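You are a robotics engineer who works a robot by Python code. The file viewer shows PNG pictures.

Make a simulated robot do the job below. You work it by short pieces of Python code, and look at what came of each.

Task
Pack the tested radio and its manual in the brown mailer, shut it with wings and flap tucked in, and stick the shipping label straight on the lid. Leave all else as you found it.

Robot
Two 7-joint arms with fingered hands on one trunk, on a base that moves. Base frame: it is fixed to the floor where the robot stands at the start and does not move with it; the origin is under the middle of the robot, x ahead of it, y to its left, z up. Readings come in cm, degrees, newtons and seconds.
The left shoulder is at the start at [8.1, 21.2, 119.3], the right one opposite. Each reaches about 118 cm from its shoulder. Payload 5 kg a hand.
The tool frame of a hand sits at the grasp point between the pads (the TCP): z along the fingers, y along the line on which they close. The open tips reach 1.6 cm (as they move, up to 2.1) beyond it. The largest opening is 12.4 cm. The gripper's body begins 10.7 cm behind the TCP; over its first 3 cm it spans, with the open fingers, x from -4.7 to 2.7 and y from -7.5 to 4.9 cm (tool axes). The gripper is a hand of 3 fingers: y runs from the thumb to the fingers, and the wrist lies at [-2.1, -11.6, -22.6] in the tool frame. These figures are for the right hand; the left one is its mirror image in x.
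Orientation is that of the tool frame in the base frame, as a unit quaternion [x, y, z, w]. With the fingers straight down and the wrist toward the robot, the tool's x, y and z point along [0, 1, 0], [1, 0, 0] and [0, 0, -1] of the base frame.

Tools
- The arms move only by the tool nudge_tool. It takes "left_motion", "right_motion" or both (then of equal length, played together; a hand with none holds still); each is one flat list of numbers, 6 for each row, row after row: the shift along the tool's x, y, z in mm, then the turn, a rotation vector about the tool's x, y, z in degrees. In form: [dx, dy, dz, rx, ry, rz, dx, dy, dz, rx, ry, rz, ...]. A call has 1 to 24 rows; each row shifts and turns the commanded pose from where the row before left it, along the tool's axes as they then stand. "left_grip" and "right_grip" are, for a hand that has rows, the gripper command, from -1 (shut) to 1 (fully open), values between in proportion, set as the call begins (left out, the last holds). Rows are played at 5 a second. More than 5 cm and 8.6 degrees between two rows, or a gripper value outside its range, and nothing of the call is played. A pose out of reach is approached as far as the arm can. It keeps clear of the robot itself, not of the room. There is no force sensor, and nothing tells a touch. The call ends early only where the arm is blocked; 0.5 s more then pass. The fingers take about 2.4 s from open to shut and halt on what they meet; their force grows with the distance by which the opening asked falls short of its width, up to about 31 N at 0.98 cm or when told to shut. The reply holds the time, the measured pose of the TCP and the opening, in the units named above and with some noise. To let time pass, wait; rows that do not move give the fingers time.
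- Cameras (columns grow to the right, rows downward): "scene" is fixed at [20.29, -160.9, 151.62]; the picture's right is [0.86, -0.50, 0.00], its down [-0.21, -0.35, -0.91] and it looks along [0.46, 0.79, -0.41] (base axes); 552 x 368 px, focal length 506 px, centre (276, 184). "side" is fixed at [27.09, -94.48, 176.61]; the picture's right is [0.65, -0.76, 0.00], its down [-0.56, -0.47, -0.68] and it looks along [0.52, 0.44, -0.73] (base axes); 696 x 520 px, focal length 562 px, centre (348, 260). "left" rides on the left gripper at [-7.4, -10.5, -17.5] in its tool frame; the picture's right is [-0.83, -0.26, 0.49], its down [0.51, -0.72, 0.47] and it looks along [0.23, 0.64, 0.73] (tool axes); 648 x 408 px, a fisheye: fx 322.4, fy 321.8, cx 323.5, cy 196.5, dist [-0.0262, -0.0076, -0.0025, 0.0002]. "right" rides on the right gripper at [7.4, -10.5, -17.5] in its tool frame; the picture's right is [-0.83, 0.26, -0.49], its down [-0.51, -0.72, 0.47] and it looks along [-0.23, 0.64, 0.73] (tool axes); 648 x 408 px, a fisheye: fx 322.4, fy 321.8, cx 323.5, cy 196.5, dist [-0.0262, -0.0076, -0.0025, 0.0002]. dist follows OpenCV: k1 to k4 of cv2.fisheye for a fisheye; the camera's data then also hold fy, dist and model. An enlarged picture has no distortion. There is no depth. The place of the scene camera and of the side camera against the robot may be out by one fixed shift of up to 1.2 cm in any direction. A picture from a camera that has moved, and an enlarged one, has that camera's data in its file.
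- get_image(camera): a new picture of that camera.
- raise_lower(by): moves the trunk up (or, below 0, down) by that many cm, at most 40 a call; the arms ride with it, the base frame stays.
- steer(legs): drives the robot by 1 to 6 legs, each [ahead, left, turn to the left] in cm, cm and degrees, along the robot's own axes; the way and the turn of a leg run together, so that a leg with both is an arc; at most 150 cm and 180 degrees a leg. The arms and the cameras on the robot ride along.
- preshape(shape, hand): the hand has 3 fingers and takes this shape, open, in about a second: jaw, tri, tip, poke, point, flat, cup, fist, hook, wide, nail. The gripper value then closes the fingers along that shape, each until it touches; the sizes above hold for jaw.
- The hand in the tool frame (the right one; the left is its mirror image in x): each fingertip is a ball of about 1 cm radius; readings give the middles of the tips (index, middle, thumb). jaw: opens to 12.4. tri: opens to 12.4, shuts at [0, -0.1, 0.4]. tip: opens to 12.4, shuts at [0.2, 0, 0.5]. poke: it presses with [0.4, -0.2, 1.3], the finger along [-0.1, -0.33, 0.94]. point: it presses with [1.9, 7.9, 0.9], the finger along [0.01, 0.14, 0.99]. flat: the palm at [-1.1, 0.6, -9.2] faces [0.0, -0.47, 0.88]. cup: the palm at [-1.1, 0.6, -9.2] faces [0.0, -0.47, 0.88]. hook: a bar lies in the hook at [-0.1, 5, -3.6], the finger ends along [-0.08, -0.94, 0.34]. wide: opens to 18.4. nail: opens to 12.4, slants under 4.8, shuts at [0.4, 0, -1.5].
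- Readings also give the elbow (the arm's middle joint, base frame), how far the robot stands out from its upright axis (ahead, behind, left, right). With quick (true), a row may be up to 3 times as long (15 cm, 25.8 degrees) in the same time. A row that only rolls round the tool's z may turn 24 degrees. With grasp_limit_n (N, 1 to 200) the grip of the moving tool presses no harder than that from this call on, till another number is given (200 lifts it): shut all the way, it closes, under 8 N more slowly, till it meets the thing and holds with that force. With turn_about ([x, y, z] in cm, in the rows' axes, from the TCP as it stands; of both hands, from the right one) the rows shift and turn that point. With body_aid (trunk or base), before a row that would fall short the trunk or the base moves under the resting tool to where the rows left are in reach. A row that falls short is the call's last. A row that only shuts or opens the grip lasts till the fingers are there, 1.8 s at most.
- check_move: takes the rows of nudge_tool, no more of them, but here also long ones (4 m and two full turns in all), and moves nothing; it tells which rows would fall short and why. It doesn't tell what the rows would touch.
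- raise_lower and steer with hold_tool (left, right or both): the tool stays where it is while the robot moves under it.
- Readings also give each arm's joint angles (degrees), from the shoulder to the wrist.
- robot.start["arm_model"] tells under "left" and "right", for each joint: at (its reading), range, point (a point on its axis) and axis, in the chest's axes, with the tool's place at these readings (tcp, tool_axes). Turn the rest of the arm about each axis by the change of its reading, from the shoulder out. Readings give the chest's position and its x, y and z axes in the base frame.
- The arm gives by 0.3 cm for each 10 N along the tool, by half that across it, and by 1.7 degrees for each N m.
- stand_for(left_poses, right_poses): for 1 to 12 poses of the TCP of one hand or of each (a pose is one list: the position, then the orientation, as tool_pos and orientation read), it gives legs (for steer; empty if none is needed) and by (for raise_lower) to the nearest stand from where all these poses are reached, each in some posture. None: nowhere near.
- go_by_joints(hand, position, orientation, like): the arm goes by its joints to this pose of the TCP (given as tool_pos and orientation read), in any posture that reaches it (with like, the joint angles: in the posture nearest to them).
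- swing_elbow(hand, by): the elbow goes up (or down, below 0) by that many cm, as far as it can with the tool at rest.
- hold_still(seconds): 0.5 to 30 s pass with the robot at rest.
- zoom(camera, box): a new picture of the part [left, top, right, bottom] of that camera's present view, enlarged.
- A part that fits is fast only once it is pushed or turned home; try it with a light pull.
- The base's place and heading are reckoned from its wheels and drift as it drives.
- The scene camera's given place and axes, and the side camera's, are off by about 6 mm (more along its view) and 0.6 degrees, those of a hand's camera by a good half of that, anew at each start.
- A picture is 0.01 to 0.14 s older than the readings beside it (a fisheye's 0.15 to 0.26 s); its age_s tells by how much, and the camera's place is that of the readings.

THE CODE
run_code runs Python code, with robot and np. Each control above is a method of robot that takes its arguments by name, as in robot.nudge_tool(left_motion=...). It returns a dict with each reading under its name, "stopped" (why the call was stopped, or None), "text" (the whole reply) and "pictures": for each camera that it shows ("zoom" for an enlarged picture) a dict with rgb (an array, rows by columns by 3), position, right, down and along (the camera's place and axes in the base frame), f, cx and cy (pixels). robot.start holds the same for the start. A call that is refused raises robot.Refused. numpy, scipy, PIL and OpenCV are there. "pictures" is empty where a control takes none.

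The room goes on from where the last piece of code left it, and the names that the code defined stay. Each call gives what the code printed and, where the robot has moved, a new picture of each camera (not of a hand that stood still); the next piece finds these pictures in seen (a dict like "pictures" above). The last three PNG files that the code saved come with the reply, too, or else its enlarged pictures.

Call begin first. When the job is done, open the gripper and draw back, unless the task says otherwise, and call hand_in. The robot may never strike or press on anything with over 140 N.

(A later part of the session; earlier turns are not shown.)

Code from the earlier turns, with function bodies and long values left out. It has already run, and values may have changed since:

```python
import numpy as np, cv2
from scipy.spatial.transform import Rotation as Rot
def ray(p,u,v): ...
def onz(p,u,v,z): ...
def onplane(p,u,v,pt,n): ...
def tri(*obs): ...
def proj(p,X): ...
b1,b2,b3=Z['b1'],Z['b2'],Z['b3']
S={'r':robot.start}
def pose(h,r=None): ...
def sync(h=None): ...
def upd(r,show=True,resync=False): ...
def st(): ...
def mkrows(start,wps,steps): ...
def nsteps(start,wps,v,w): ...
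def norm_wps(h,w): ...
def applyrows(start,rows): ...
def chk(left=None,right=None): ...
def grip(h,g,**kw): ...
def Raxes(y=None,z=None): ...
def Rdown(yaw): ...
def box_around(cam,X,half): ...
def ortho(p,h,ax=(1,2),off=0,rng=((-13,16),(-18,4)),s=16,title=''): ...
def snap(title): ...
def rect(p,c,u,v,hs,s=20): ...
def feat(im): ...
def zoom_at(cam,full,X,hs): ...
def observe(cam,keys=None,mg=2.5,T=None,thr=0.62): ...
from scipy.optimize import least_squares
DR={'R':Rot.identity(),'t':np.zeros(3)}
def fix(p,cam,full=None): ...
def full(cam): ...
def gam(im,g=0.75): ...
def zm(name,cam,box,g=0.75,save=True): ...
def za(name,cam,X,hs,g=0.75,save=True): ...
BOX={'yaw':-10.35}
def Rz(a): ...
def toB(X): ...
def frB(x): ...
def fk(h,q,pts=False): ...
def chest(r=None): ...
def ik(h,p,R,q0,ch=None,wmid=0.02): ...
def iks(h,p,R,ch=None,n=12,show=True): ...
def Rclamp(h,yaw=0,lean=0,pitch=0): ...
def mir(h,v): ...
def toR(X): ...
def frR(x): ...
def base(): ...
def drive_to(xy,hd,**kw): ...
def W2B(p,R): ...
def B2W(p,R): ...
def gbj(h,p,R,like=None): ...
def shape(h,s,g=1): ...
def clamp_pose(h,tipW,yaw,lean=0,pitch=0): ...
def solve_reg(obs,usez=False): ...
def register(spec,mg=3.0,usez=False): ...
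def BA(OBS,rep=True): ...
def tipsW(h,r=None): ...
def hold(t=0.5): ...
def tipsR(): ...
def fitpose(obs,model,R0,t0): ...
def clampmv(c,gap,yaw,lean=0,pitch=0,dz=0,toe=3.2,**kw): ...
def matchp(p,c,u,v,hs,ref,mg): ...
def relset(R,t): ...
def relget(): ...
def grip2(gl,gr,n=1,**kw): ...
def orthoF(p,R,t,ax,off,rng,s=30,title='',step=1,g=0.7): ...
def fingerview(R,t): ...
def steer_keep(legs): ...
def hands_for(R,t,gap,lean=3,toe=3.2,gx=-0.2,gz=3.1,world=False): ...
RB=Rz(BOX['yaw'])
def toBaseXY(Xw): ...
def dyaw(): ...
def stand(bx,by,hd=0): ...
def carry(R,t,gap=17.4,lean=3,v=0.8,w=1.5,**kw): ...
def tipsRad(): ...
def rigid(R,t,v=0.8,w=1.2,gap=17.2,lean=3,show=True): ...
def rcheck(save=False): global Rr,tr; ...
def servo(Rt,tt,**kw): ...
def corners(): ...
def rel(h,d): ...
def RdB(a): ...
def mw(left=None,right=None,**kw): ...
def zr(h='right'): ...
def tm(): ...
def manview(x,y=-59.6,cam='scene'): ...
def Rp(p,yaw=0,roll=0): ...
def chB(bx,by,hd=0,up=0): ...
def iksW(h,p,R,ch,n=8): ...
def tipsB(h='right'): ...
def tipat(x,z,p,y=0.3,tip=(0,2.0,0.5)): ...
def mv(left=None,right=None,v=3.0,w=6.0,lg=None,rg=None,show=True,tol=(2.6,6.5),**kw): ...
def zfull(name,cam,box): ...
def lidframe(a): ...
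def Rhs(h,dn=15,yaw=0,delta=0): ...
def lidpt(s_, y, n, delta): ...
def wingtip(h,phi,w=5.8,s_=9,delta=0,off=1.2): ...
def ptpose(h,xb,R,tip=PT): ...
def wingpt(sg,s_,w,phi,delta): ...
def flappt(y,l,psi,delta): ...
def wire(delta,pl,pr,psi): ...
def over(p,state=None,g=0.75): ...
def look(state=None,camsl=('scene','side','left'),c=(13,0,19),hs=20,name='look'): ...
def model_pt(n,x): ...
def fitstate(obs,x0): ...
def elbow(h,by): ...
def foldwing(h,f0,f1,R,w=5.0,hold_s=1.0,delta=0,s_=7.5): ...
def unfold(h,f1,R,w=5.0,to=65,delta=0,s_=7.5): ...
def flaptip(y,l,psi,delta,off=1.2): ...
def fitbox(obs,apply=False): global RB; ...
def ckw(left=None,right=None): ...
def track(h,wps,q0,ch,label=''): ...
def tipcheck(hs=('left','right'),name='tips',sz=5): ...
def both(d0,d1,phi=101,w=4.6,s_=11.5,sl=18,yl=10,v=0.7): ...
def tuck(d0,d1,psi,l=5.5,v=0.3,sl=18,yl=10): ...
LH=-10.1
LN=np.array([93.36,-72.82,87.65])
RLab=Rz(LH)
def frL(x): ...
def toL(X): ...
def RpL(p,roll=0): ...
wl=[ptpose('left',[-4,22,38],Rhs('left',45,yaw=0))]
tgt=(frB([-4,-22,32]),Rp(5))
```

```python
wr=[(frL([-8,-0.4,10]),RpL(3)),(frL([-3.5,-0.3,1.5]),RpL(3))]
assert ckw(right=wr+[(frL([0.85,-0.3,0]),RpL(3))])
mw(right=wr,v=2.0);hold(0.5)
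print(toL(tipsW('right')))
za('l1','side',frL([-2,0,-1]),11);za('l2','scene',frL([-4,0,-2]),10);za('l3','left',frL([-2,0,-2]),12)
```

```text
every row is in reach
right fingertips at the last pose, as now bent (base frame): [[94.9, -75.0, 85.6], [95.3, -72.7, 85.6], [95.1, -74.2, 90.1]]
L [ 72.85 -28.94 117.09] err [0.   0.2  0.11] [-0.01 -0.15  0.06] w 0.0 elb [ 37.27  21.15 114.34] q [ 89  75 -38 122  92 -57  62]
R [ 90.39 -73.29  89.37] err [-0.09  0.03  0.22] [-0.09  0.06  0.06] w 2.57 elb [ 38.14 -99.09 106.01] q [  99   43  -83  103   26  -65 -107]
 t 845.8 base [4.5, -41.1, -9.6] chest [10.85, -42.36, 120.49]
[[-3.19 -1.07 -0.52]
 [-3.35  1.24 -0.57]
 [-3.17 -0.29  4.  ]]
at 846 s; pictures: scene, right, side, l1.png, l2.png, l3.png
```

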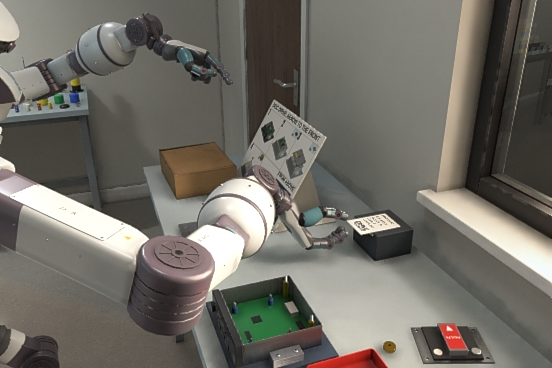

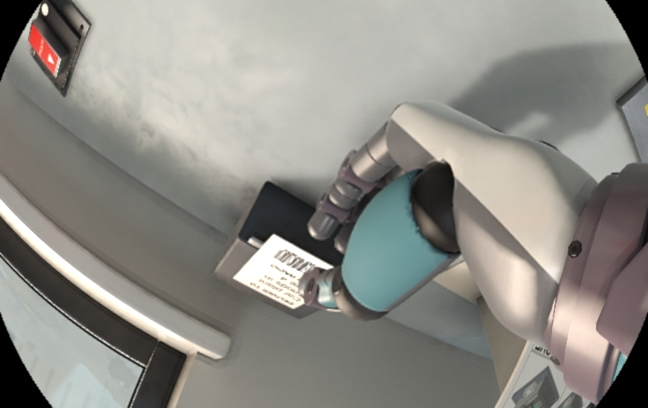

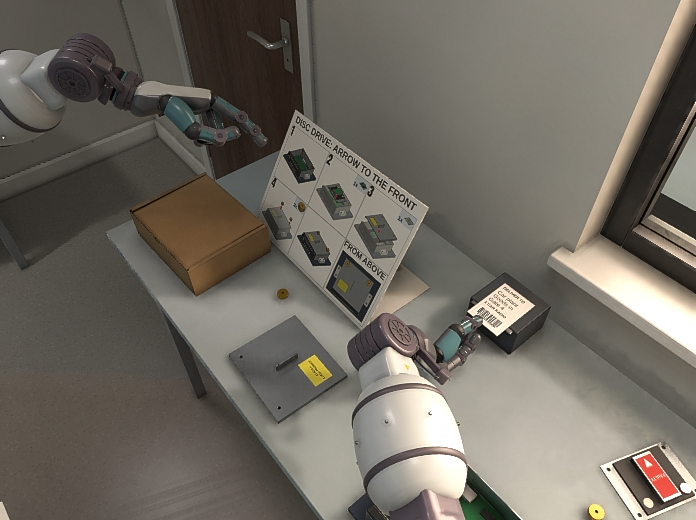

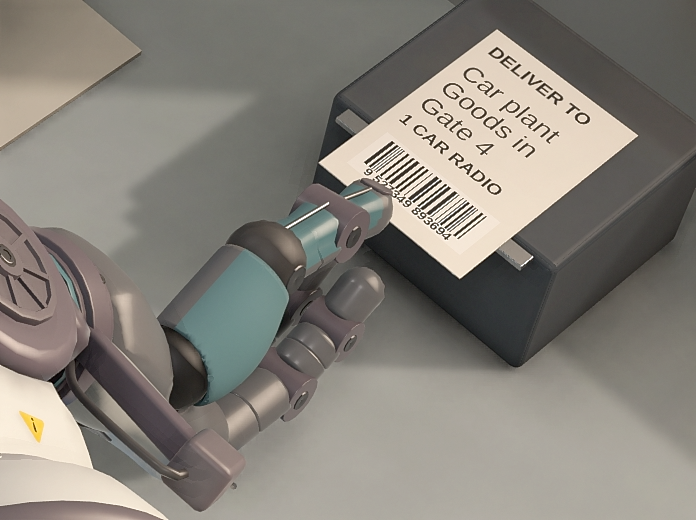

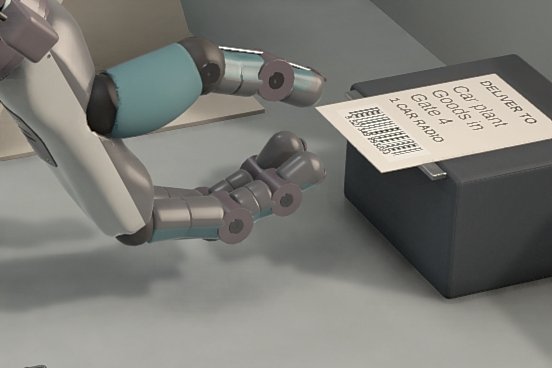

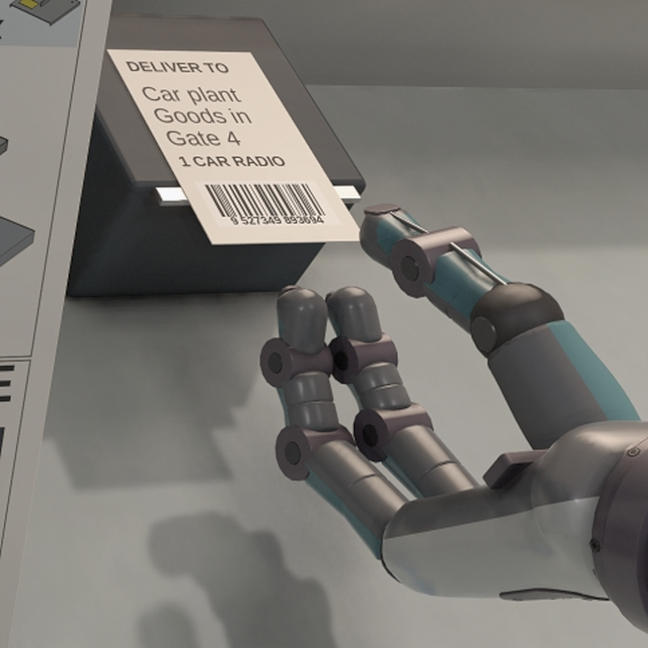

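```python
X,e=tri((l1,359,292),(l2,305,171),(l3,352,311));print('index seen',toL(X),e,'model',toL(tipsW('right')[0]))
X,e=tri((l2,287,151),(l3,301,312));print('middle seen',toL(X),e,'model',toL(tipsW('right')[1]))
X,e=tri((l1,319,164),(l2,316,107),(l3,211,244));print('NL',toL(X),e)
X,e=tri((l1,457,278),(l2,383,173),(l3,360,241));print('NR',toL(X),e)
mw(right=[(frL([-2.5,-0.35,-0.15]),RpL(3)),(frL([0.9,-0.35,-0.15]),RpL(3))],v=0.5);hold(0.5)
print(toL(tipsW('right')))
za('l1','side',frL([2,0,-1]),8);za('l2','scene',frL([0,0,-1]),7);za('l3','left',frL([1,0,-1]),8)
```

```text
index seen [-3.12 -1.29 -0.66] [0.03 0.04 0.04] model [-3.19 -1.07 -0.52]
middle seen [-3.01  1.11 -0.73] [0.05 0.05] model [-3.35  1.24 -0.57]
NL [ 0.22  4.   -0.2 ] [0.08 0.11 0.08]
NR [ 0.31 -3.47 -0.35] [0.05 0.09 0.05]
L [ 72.9  -28.94 117.05] err [0.05 0.2  0.07] [-0.01 -0.15  0.06] w 0.0 elb [ 37.34  20.93 114.4 ] q [ 89  75 -38 122  92 -57  62]
R [ 94.64 -74.1   87.52] err [-0.16  0.05  0.02] [-0.09  0.06  0.06] w 2.57 elb [ 40.43 -96.74 105.98] q [  99   40  -83   95   27  -61 -109]
 t 848.8 base [4.51, -41.1, -9.6] chest [10.89, -42.36, 120.54]
[[ 1.07 -1.13 -2.37]
 [ 0.91  1.18 -2.42]
 [ 1.08 -0.34  2.15]]
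at 849 s; pictures: scene, right, side, l1.png, l2.png, l3.png
```

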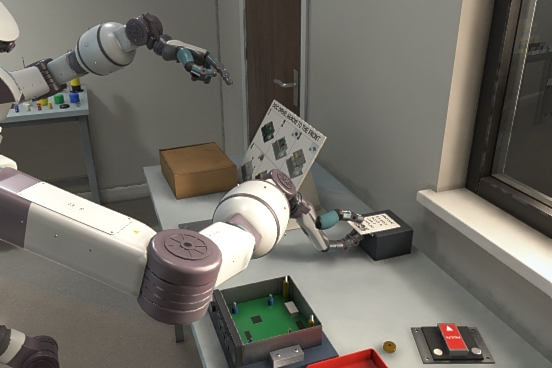

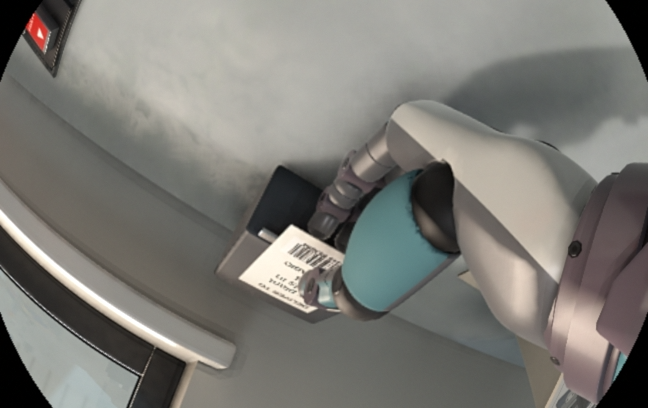

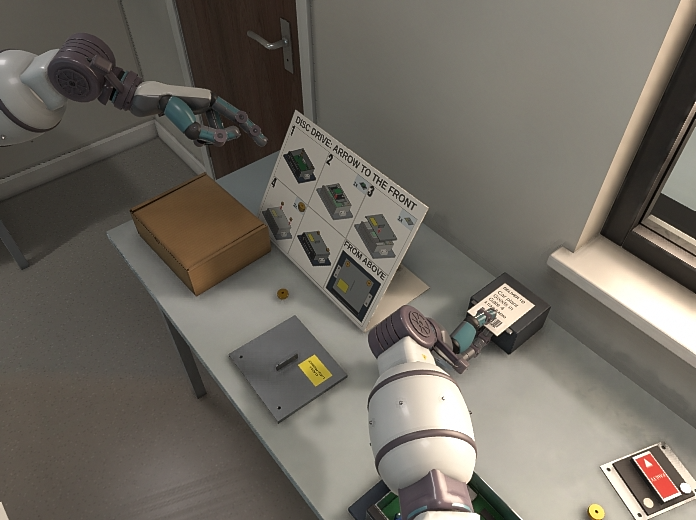

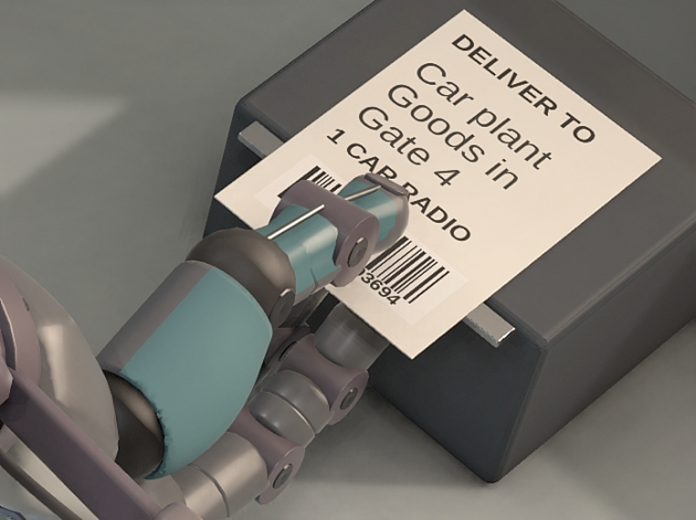

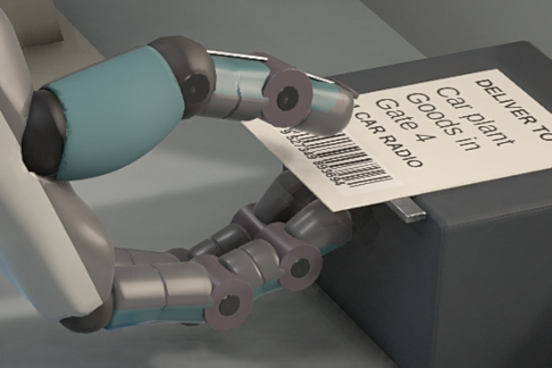

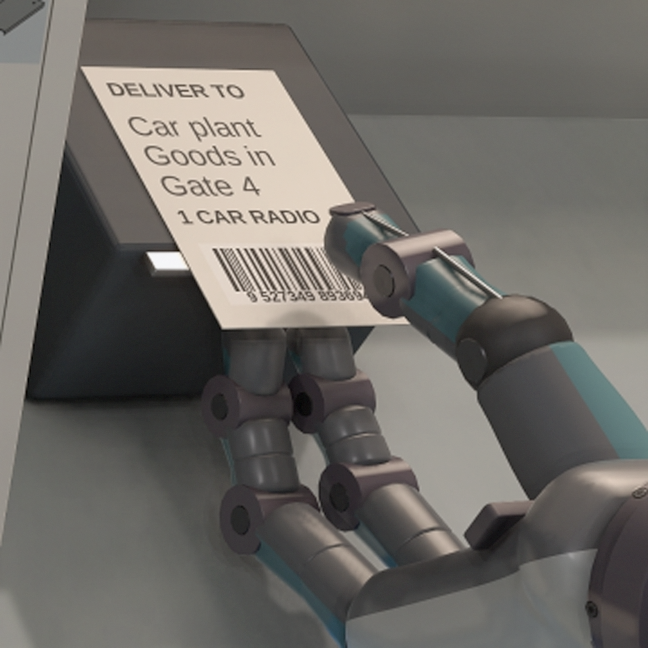

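```python
mw(right=[(frL([1.15,-0.3,-0.1]),RpL(3))],v=0.3,show=False)
grip('right',-1,grasp_limit_n=7);hold(1.5)
grip('right',-1);st()
print(toL(tipsW('right')))
za('l1','side',frL([4,0,-1]),8);za('l2','scene',frL([3,0,-1]),7);za('l3','left',frL([3,0,-1]),8)
```

```text
right w 0.0 [[0.91, 0.77, 0.51], [-1.59, 0.86, 0.54], [0.06, -1.14, 0.36]] None
right w 0.0 [[0.88, 0.78, 0.48], [-1.59, 0.86, 0.54], [-0.01, -0.97, 0.32]] None
L [ 72.9  -28.97 117.06] err [0.05 0.17 0.08] [-0.01 -0.15  0.06] w 0.0 elb [ 37.34  20.93 114.4 ] q [ 89  75 -38 122  92 -57  62]
R [ 94.99 -74.17  87.72] err [-0.07 -0.03  0.17] [-0.14  0.12  0.12] w 0.0 elb [ 40.74 -96.83 105.58] q [  99   40  -83   94   27  -60 -110]
 t 853.3 base [4.51, -41.1, -9.6] chest [10.89, -42.39, 120.54]
[[ 1.53 -1.22 -0.73]
 [ 1.58  1.25 -0.82]
 [ 1.46 -0.32  1.02]]
at 853 s; pictures: scene, right, side, l1.png, l2.png, l3.png
```

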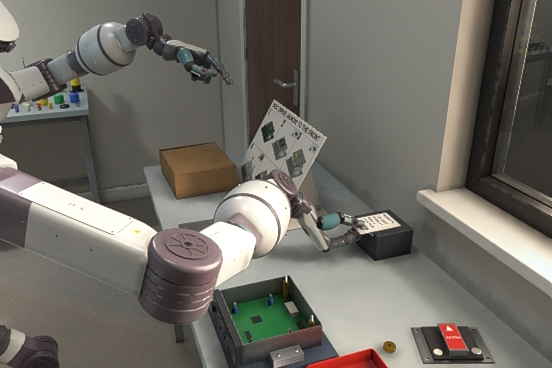

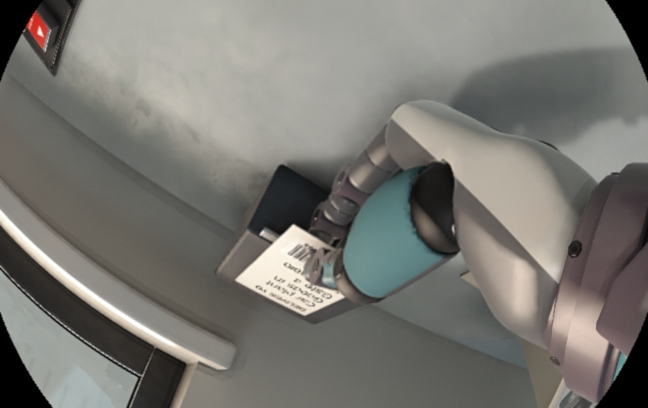

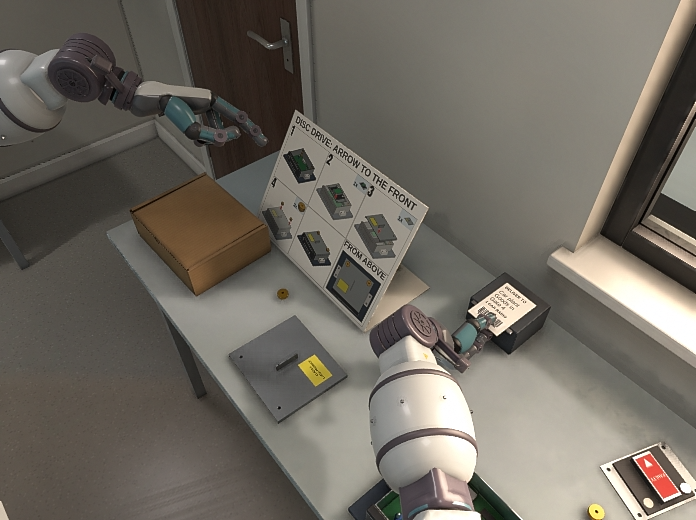

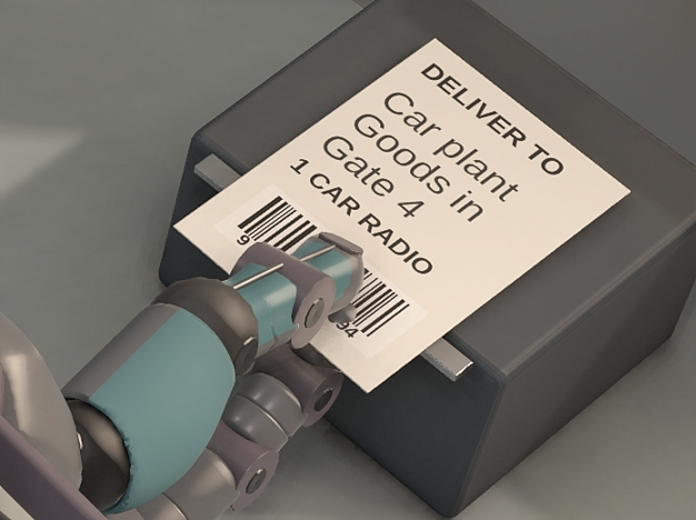

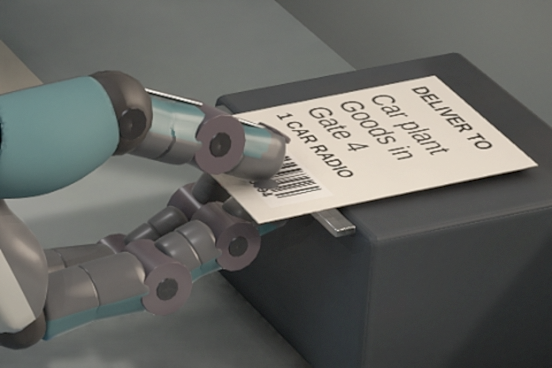

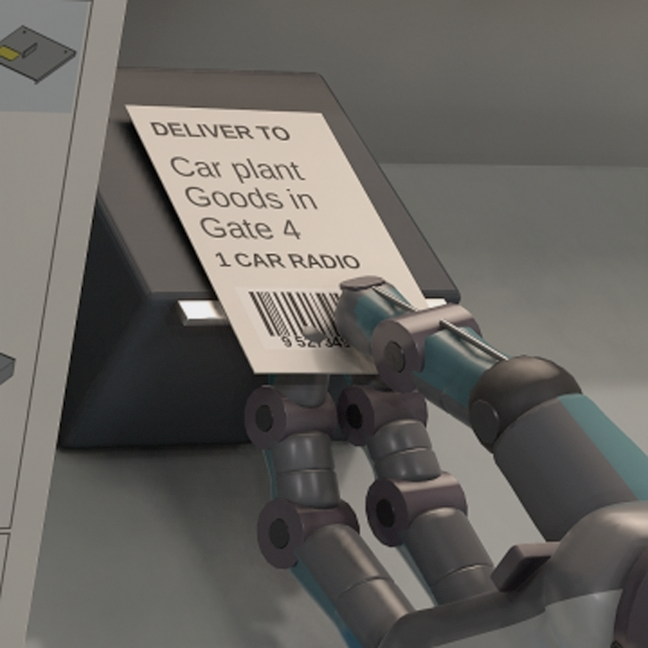

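```python
mw(right=[(frL([0.9,-0.3,1.5]),RpL(3))],v=0.3,show=False);hold(0.5)
mw(right=[(frL([-3,-0.3,6]),RpL(3))],v=0.8);hold(0.5)
za('l1','side',frL([2,0,6]),8);za('l2','scene',frL([2,0,6]),7);za('l3','left',frL([2,0,6]),9)
```

```text
L [ 72.76 -29.04 117.09] err [-0.09  0.1   0.11] [-0.16 -0.14  0.07] w 0.0 elb [ 37.34  20.93 114.4 ] q [ 89  75 -38 122  92 -57  62]
R [ 90.89 -73.47  93.78] err [-0.08 -0.06  0.13] [-0.16 -0.11  0.12] w 0.0 elb [ 38.66 -99.35 108.05] q [ 102   44  -82  104   29  -67 -109]
 t 857.4 base [4.5, -41.1, -9.6] chest [10.72, -42.25, 120.56]
at 858 s; pictures: scene, right, side, l1.png, l2.png, l3.png
```

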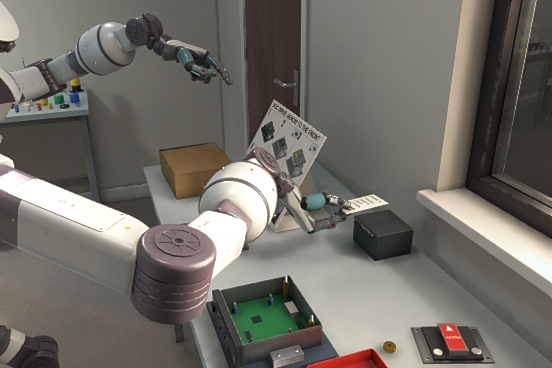

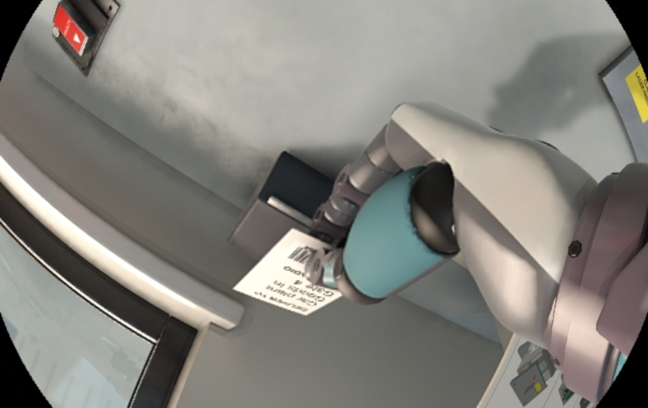

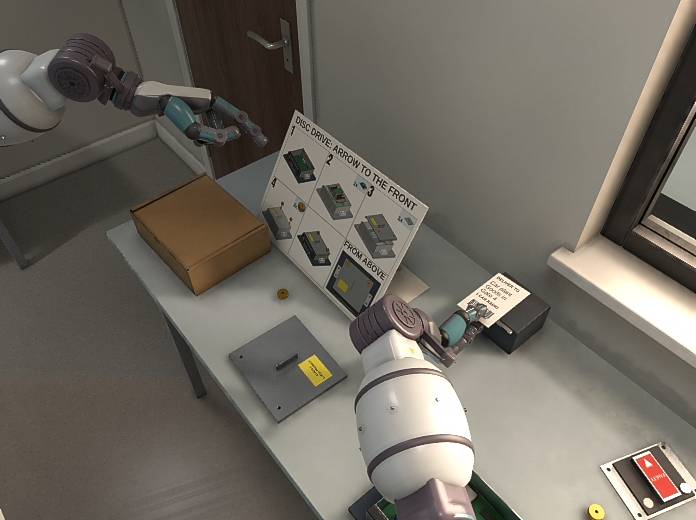

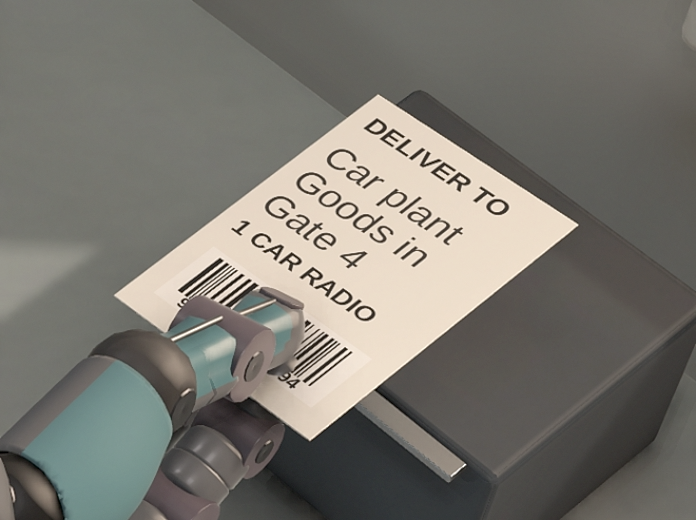

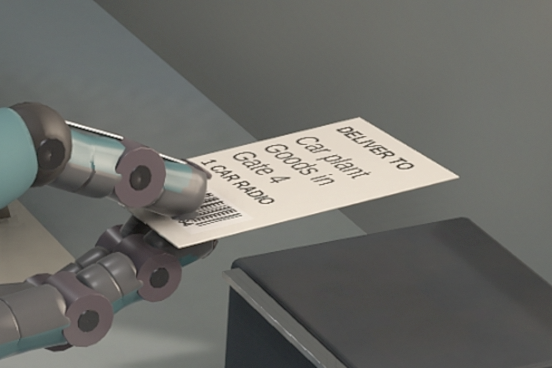

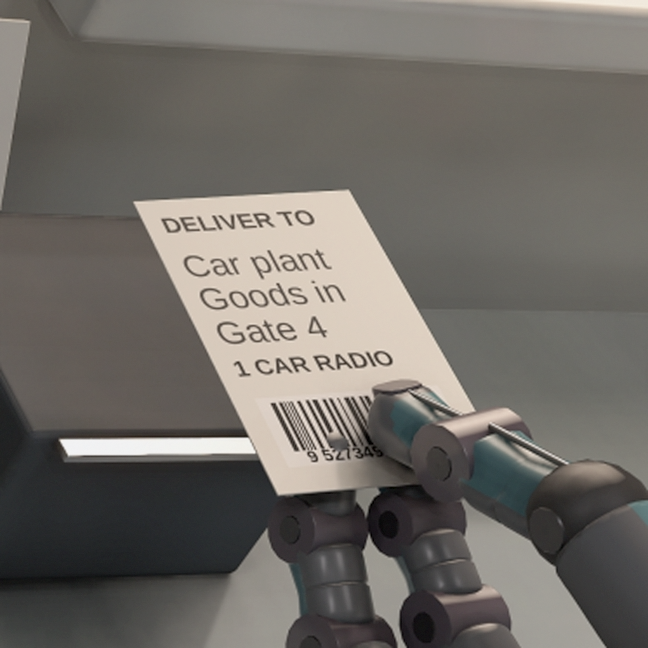

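```python
LW,LL=7.55,11.42
LCOR={'NL':[0,LW/2,0],'NR':[0,-LW/2,0],'FL':[LL,LW/2,0],'FR':[LL,-LW/2,0]}
def fitlabel(obs,p0,R0):
    def res(x):
        R=R0*Rot.from_rotvec(x[3:]);out=[]
        for k,p,u,v in obs:
            o,d=ray(p,u,v);w=p0+x[:3]+R.apply(LCOR[k])-o;out+=list(w-d*(w@d))
        return np.array(out)
    s=least_squares(res,np.zeros(6));p=p0+s.x[:3];R=R0*Rot.from_rotvec(s.x[3:])
    print('label near-edge centre B',toB(p),'yaw,pitch,roll vs box',(RB.inv()*R).as_euler('ZYX',degrees=True),'res',np.linalg.norm(s.fun.reshape(-1,3),axis=1))
    return p,R
obs=[('NL',l1,114,295),('NR',l1,309,441),('FL',l1,379,95),('FR',l1,579,225),('NR',l2,178,248),('FL',l2,360,117),('FR',l2,459,177),('NL',l3,277,496),('FL',l3,134,202),('FR',l3,349,190)]
pl,Rl=fitlabel(obs,frL([-4,0,6]),RLab)
pt,Rt=B2W(*pose('right'))
GL=(Rt.inv().apply(pl-pt),Rt.inv()*Rl);print('label in tool',GL[0],GL[1].as_matrix())
wr=[(frB([22,-62,24]),RpL(6)),(frB([16,-62,32]),RpL(8))]
assert ckw(right=wr);mw(right=wr,v=1.8)
stand(-79,4,hd=0)
```

```text
label near-edge centre B [ 31.34 -61.67  13.29] yaw,pitch,roll vs box [-3.51 -4.98 -7.63] res [0.05 0.05 0.04 0.08 0.06 0.1  0.03 0.09 0.07 0.04]
label in tool [-0.58  0.34 -0.99] [[ 0.02 -0.99 -0.13]
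 [-0.13  0.13 -0.98]
 [ 0.99  0.04 -0.13]]
every row is in reach
right fingertips at the last pose, as now bent (base frame): [[74.9, -71.7, 111.7], [75.5, -69.4, 111.2], [75.1, -70.9, 113.3]]
L [ 72.78 -29.05 117.08] err [-0.07  0.09  0.1 ] [0.03 0.03 0.08] w 0.0 elb [ 37.33  20.79 114.23] q [ 89  75 -38 122  92 -57  62]
R [ 74.6  -70.92 112.33] err [-0.2  -0.    0.13] [-0.34 -0.32 -0.05] w 0.0 elb [  34.88 -103.82  117.65] q [ 115   52  -73  129   51  -90 -107]
 t 861.5 base [4.5, -41.1, -9.6] chest [10.84, -42.19, 120.29]
L [ 57.91  21.99 117.09] err [0. 0. 0.] [0. 0. 0.] w 0.0 elb [ 21.56  71.42 114.2 ] q [ 89  75 -38 122  92 -57  62]
R [ 60.43 -19.65 112.2 ] err [0. 0. 0.] [0. 0. 0.] w 0.0 elb [ 21.31 -53.37 117.31] q [ 115   52  -73  129   51  -90 -107]
 t 866.9 base [-10.06, 8.25, -8.7] chest [-3.82, 7.65, 120.26]
at 867 s; pictures: scene, right, left, side
```

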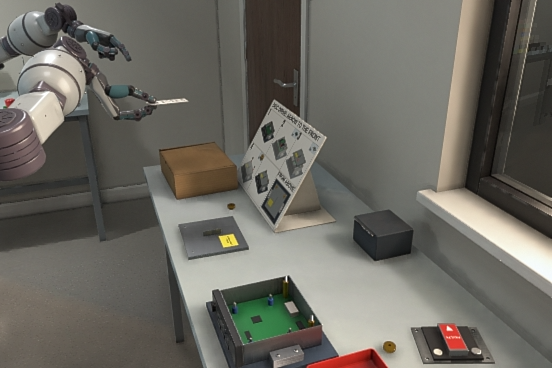

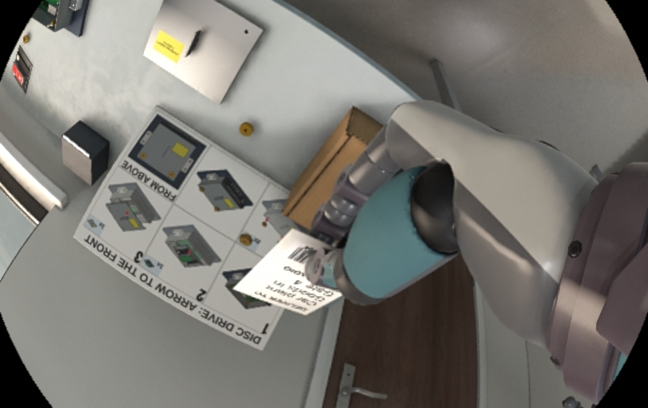

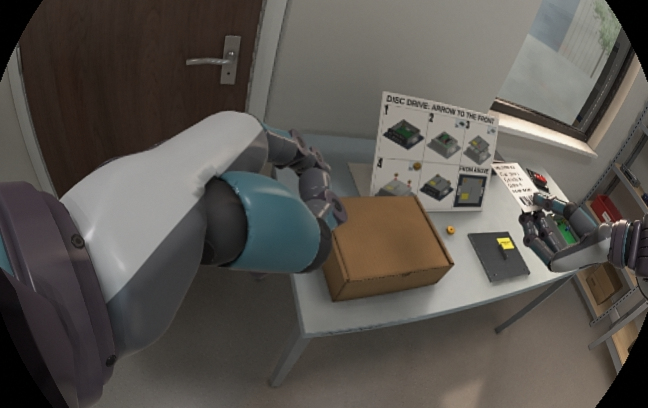

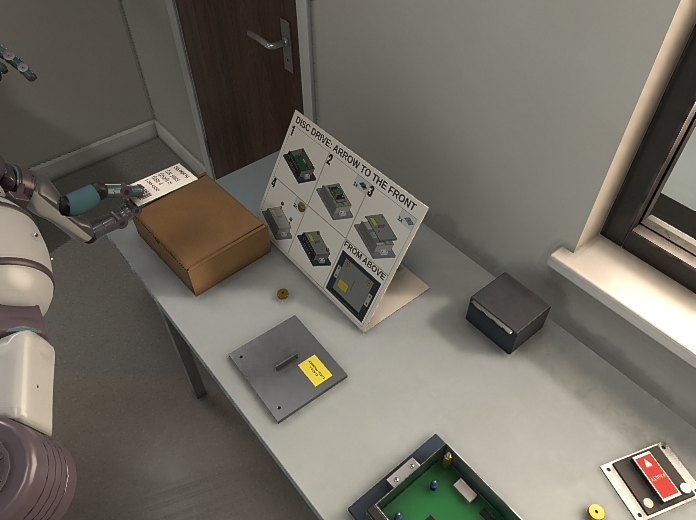

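```python
print('before',DR['t'],DR['R'].as_rotvec(degrees=True),tipsB('right')[0],tipsB('left')[0])
register({'left':['yel','hole2','s3','s6','s5','sT','sT0','s1'],'right':['yel','hole2','s3','s6','s5','sT','sT0']})
print('after',DR['t'],DR['R'].as_rotvec(degrees=True),tipsB('right')[0],tipsB('left')[0])
za('b1','side',frB([10,0,7]),15);za('b2','scene',frB([10,0,7]),11);za('b3','left',frB([9,0,8]),20)
```

```text
before [-0.76  0.64  0.  ] [0.   0.   0.11] [ -5.04 -13.99  31.38] [-5.97 26.42 38.27]
left yel:0.86(-1.1,0.8) hole2:0.94(-0.9,1.0) s3:0.96(2.3,-0.8) s6:0.97(2.4,-0.8) s5:0.96(2.3,-0.8) sT:0.95(2.2,-0.9) sT0:0.97(2.0,-0.9) s1:0.97(2.1,-0.8)
right s3:0.96(1.5,-0.7) s6:0.97(1.6,-0.7) s5:0.98(1.5,-0.8) sT:0.96(1.4,-0.7) sT0:0.97(1.2,-0.9)
change [ 0.43  0.04 -0.07  0.  ] rms 0.08805320348256529
   left yel [-0.06  0.02 -0.05]
   left hole2 [-0.02 -0.    0.  ]
   left s3 [-0.04 -0.   -0.04]
   left s6 [-0.08 -0.03 -0.02]
   left s5 [-0.06 -0.07  0.04]
   left sT [-0.03  0.   -0.05]
   left sT0 [-0.02 -0.02 -0.  ]
   left s1 [-0.02 -0.03  0.02]
   right s3 [0.08 0.08 0.07]
   right s6 [0.09 0.02 0.09]
   right s5 [ 0.1  -0.04  0.12]
   right sT [0.04 0.07 0.02]
   right sT0 [0.01 0.01 0.03]
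after [-0.35  0.67  0.  ] [0.   0.   0.04] [ -4.64 -13.98  31.38] [-5.52 26.42 38.27]
at 867 s; pictures: b1.png, b2.png, b3.png
```

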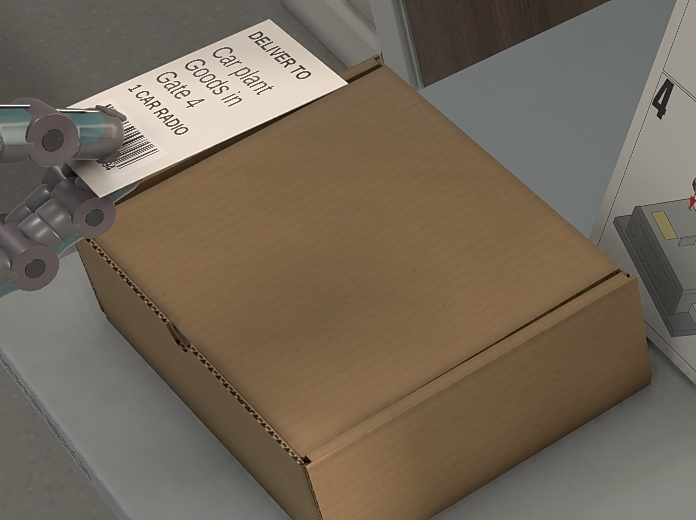

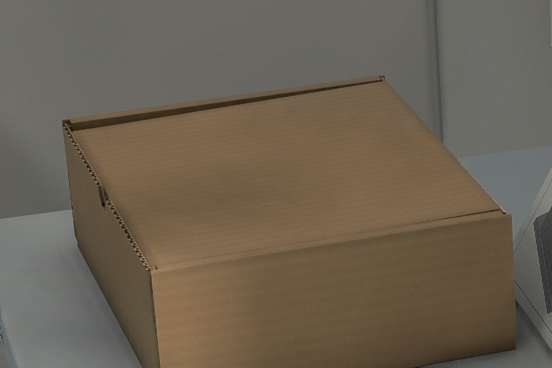

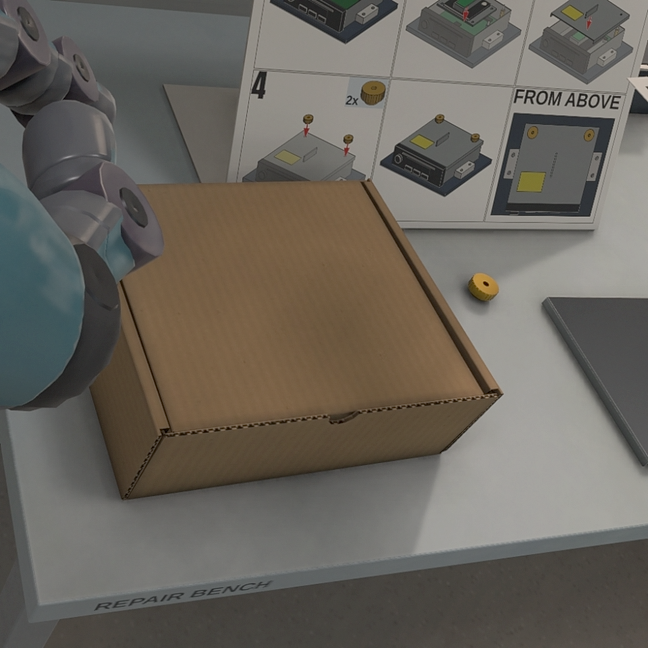

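```python
T=8.42
obsb=[((-0.15,-12.75,T),b1,308,466),((-0.15,-12.75,T),b2,152,273),((-0.15,-12.75,T),b3,503,395),((20.45,-12.75,T),b1,636,278),((20.45,-12.75,T),b2,511,215),((20.45,-12.75,T),b3,372,180),
 ((-0.15,12.75,T),b2,62,122),((-0.15,12.75,T),b3,161,432),((20.45,12.75,T),b1,378,56),((20.45,12.75,T),b2,382,76)]
fitbox(obsb)
for i in ([0,1,2],[3,4,5],[6,7],[8,9]):
    X,e=tri(*[obsb[j][1:] for j in i]);print(obsb[i[0]][0],toB(X),e)
fitbox(obsb,apply=True)
def labpose(xfar,y,zfar,pitch,yaw=0,roll=0):
    R=RB*Rot.from_euler('ZYX',[yaw,pitch,roll],degrees=True);p=frB([xfar,y,zfar])-R.apply([LL,0,0]);return p,R
def tool_for(p,R):
    Rt=R*GL[1].inv();return (p-Rt.apply(GL[0]),Rt)
for pit in (12,15,18):
    tp=tool_for(*labpose(16,0,8.4,pit));print(pit,'tcp',toB(tp[0]),'tool z',RB.inv().apply(tp[1].apply([0,0,1])),'low pts',[np.round(toB(tp[0]+tp[1].apply(k)),1).tolist() for k in ([0.9,1.9,0.5],[-1.6,1.9,0.5],[0.9,3.7,-1.5],[-1.6,3.7,-1.5],[0.9,5.0,-4],[-1.6,5.0,-4],[0.9,5.3,-8.5])])
wr=[tool_for(*labpose(13,-5,22,8)),tool_for(*labpose(16,0,13,16))]
assert ckw(right=wr+[tool_for(*labpose(16,0,8.4,16))])
mw(right=wr,v=1.5,w=4);hold(0.5)
za('l1','side',frB([10,0,13]),10);za('l2','scene',frB([8,0,13]),9);za('l3','left',frB([10,0,13]),11)
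```

```text
box shift (box axes), yaw [-0.17 -0.09  0.23] res [0.2  0.17 0.11 0.13 0.09 0.19 0.1  0.29 0.1  0.19]
(-0.15, -12.75, 8.42) [ -0.16 -12.85   8.29] [0.11 0.01 0.1 ]
(20.45, -12.75, 8.42) [ 20.27 -12.91   8.36] [0.02 0.05 0.07]
(-0.15, 12.75, 8.42) [-0.27 12.86  8.3 ] [0.12 0.12]
(20.45, 12.75, 8.42) [20.13 12.87  8.38] [0.06 0.06]
box shift (box axes), yaw [-0.17 -0.09  0.23] res [0.2  0.17 0.11 0.13 0.09 0.19 0.1  0.29 0.1  0.19]
{'yaw': np.float64(-7.652228788704365), 'o': array([66.64, -6.59, 80.2 ])}
12 tcp [ 5.87 -0.58 10.68] tool z [ 0.94  0.04 -0.33] low pts [[5.7, -1.2, 8.6], [5.7, 1.3, 9.0], [3.2, -1.1, 7.6], [3.2, 1.4, 7.9], [0.4, -1.0, 7.2], [0.4, 1.5, 7.6], [-3.9, -1.1, 8.5]]
15 tcp [ 6.   -0.58 11.21] tool z [ 0.92  0.04 -0.38] low pts [[5.7, -1.2, 9.2], [5.8, 1.3, 9.5], [3.2, -1.1, 8.3], [3.2, 1.4, 8.6], [0.4, -1.0, 8.0], [0.4, 1.5, 8.4], [-3.9, -1.1, 9.5]]
18 tcp [ 6.16 -0.58 11.73] tool z [ 0.9   0.04 -0.43] low pts [[5.8, -1.2, 9.7], [5.8, 1.3, 10.0], [3.2, -1.1, 9.0], [3.2, 1.4, 9.3], [0.4, -1.0, 8.9], [0.4, 1.5, 9.2], [-3.8, -1.1, 10.5]]
every row is in reach
right fingertips at the last pose, as now bent (base frame): [[72.9, -9.5, 90.8], [73.4, -7.1, 90.7], [73.6, -9.0, 92.4]]
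L [ 57.92  21.94 117.1 ] err [ 0.01 -0.05  0.01] [ 0.11  0.04 -0.1 ] w 0.0 elb [ 21.25  71.39 114.16] q [ 89  75 -38 122  92 -57  62]
R [73.06 -8.81 96.2 ] err [ 0.15 -0.12  0.02] [ 0.07  0.02 -0.18] w 0.0 elb [ 31.4  -42.73 110.52] q [ 107   33  -77  103   56  -80 -110]
 t 870.8 base [-10.06, 8.25, -8.7] chest [-3.92, 7.62, 120.34]
at 871 s; pictures: scene, right, side, l1.png, l2.png, l3.png
```

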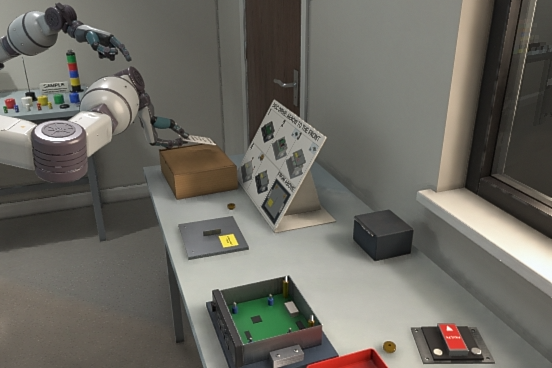

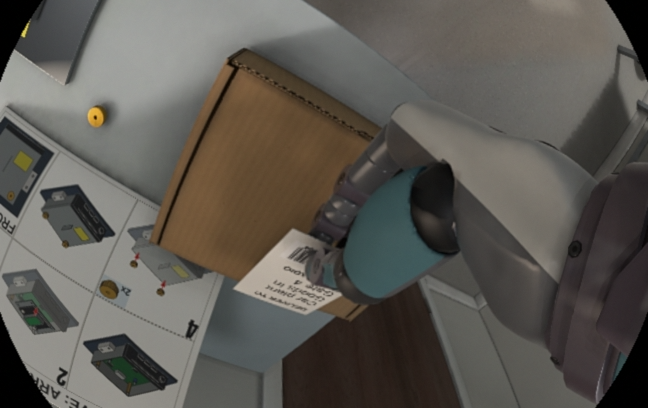

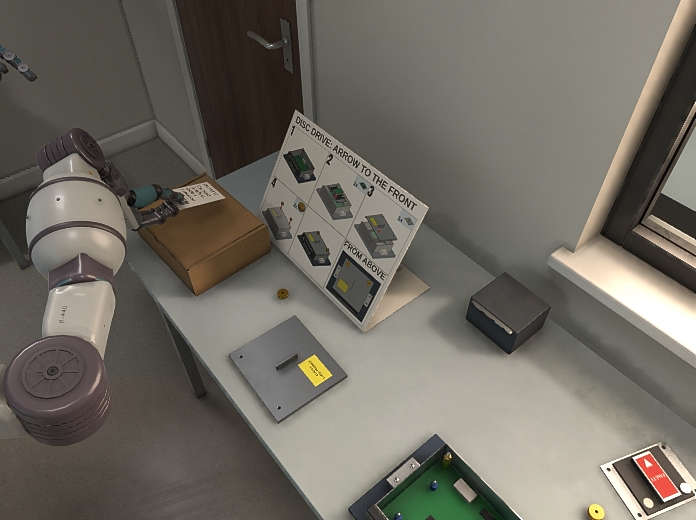

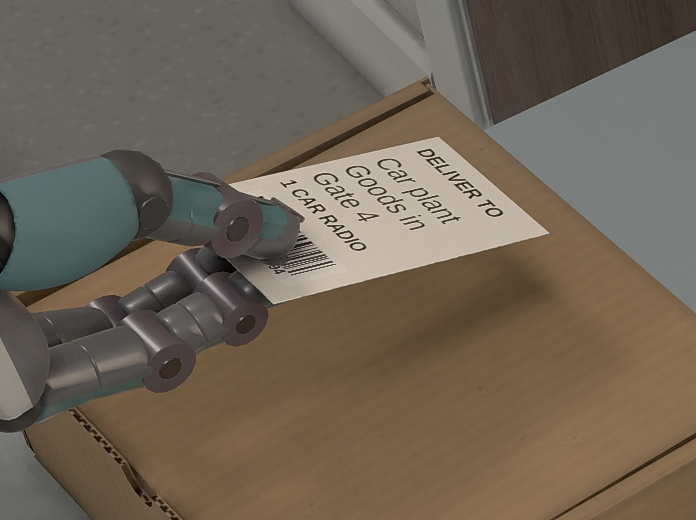

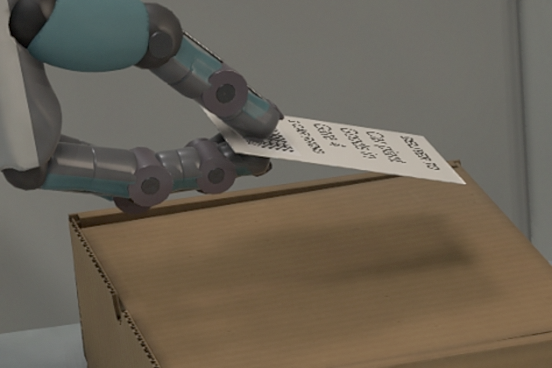

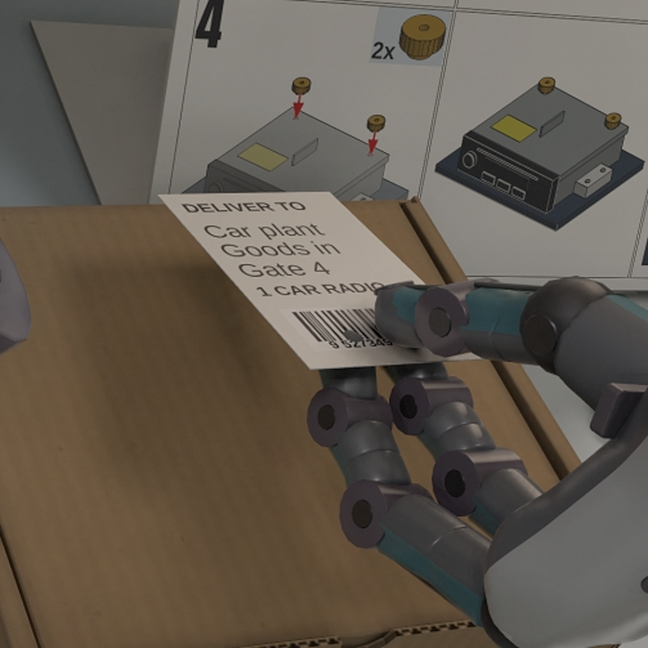

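```python
obs=[('NR',l1,273,305),('FL',l1,440,137),('FR',l1,550,234),('NR',l2,236,152),('FL',l2,424,136),('FR',l2,466,184),('NL',l3,309,369),('FL',l3,159,194),('FR',l3,332,192)]
pl,Rl=fitlabel(obs,*labpose(16,0,13,16))
print({k:toB(pl+Rl.apply(v)) for k,v in LCOR.items()})
pt,Rt=B2W(*pose('right'))
G2=(Rt.inv().apply(pl-pt),Rt.inv()*Rl);print('label in tool',G2[0],'change deg',(GL[1].inv()*G2[1]).as_rotvec(degrees=True))
for nm,o in (('PIP',((l1,170,367),(l2,150,186))),('DIP',((l1,246,324),(l2,216,175)))):
    X,e=tri(*o);print(nm,toB(X),e,'tool',Rt.inv().apply(X-pt))
print('hub radius cm',21/l2['f']*np.linalg.norm(X-l2['position']))
```

```text
label near-edge centre B [ 5.24 -0.07 16.37] yaw,pitch,roll vs box [-0.17 15.98 -0.13] res [0.02 0.04 0.   0.09 0.04 0.02 0.05 0.04 0.09]
{'NL': array([ 5.25,  3.7 , 16.36]), 'NR': array([ 5.23, -3.85, 16.38]), 'FL': array([16.23,  3.67, 13.22]), 'FR': array([16.21, -3.88, 13.23])}
label in tool [-0.63  0.14 -1.03] change deg [-0.17 -0.02 -0.35]
PIP [ 1.46 -2.6  14.87] [0.03 0.03] tool [ 2.13  2.69 -4.01]
DIP [ 4.58 -2.49 14.92] [0.02 0.02] tool [ 1.98  1.4  -1.16]
hub radius cm 1.00464236519607
at 871 s; pictures: none, as the robot has not moved
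```

```python
GL=G2
RLp=Rhs('left',70,yaw=-45)
mw(right=[tool_for(*labpose(16,0,8.9,16))],v=0.6,show=False)
wl=[ptpose('left',[8,18,28],Rhs('left',60,yaw=-25)),ptpose('left',[15,6,18],RLp),ptpose('left',[15.3,0,12.5],RLp)]
print(iksW('left',*ptpose('left',[15.3,0,9.6],RLp),None,n=4) is not None)
assert ckw(left=wl+[ptpose('left',[15.3,0,9.2],RLp)])
mw(left=wl,v=1.8,w=4);hold(0.5)
print(tipsB('left'),tipsB('right'))
za('l1','side',frB([10,0,10]),10);za('l2','scene',frB([9,0,10]),8);za('l3','right',frB([13,-1,9]),7)
```

```text
left [ 127   28 -115   69  -43   40  160] margin 12 elbow B [-25.83  44.89  42.46]
   left [139 -23 144  69  96  69  96] margin 0 elbow B [-26.66   8.42  51.03]
True
every row is in reach
left fingertips at the last pose, as now bent (base frame): [[82.0, -9.3, 89.5], [81.2, 0.9, 94.8], [80.2, -5.6, 92.6]]
L [78.9  -2.15 92.16] err [ 0.12 -0.04  0.03] [0.24 0.26 0.06] w 0.0 elb [ 45.15  39.58 104.21] q [ 98  25 -56  68  86 -70  -6]
R [72.91 -8.85 91.96] err [ 0.04 -0.16  0.08] [-0.15 -0.17  0.03] w 0.0 elb [ 31.09 -43.01 108.3 ] q [ 104   34  -78  103   53  -78 -110]
 t 879.4 base [-10.05, 8.25, -8.7] chest [-3.82, 7.72, 120.2]
[[15.3   0.04 12.58]
 [13.11  9.91 17.93]
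 [13.    3.36 15.72]] [[ 6.1  -1.34 10.9 ]
 [ 6.23  1.06 10.72]
 [ 6.62 -0.9  12.48]]
at 880 s; pictures: scene, right, left, side, l1.png, l2.png, l3.png
```

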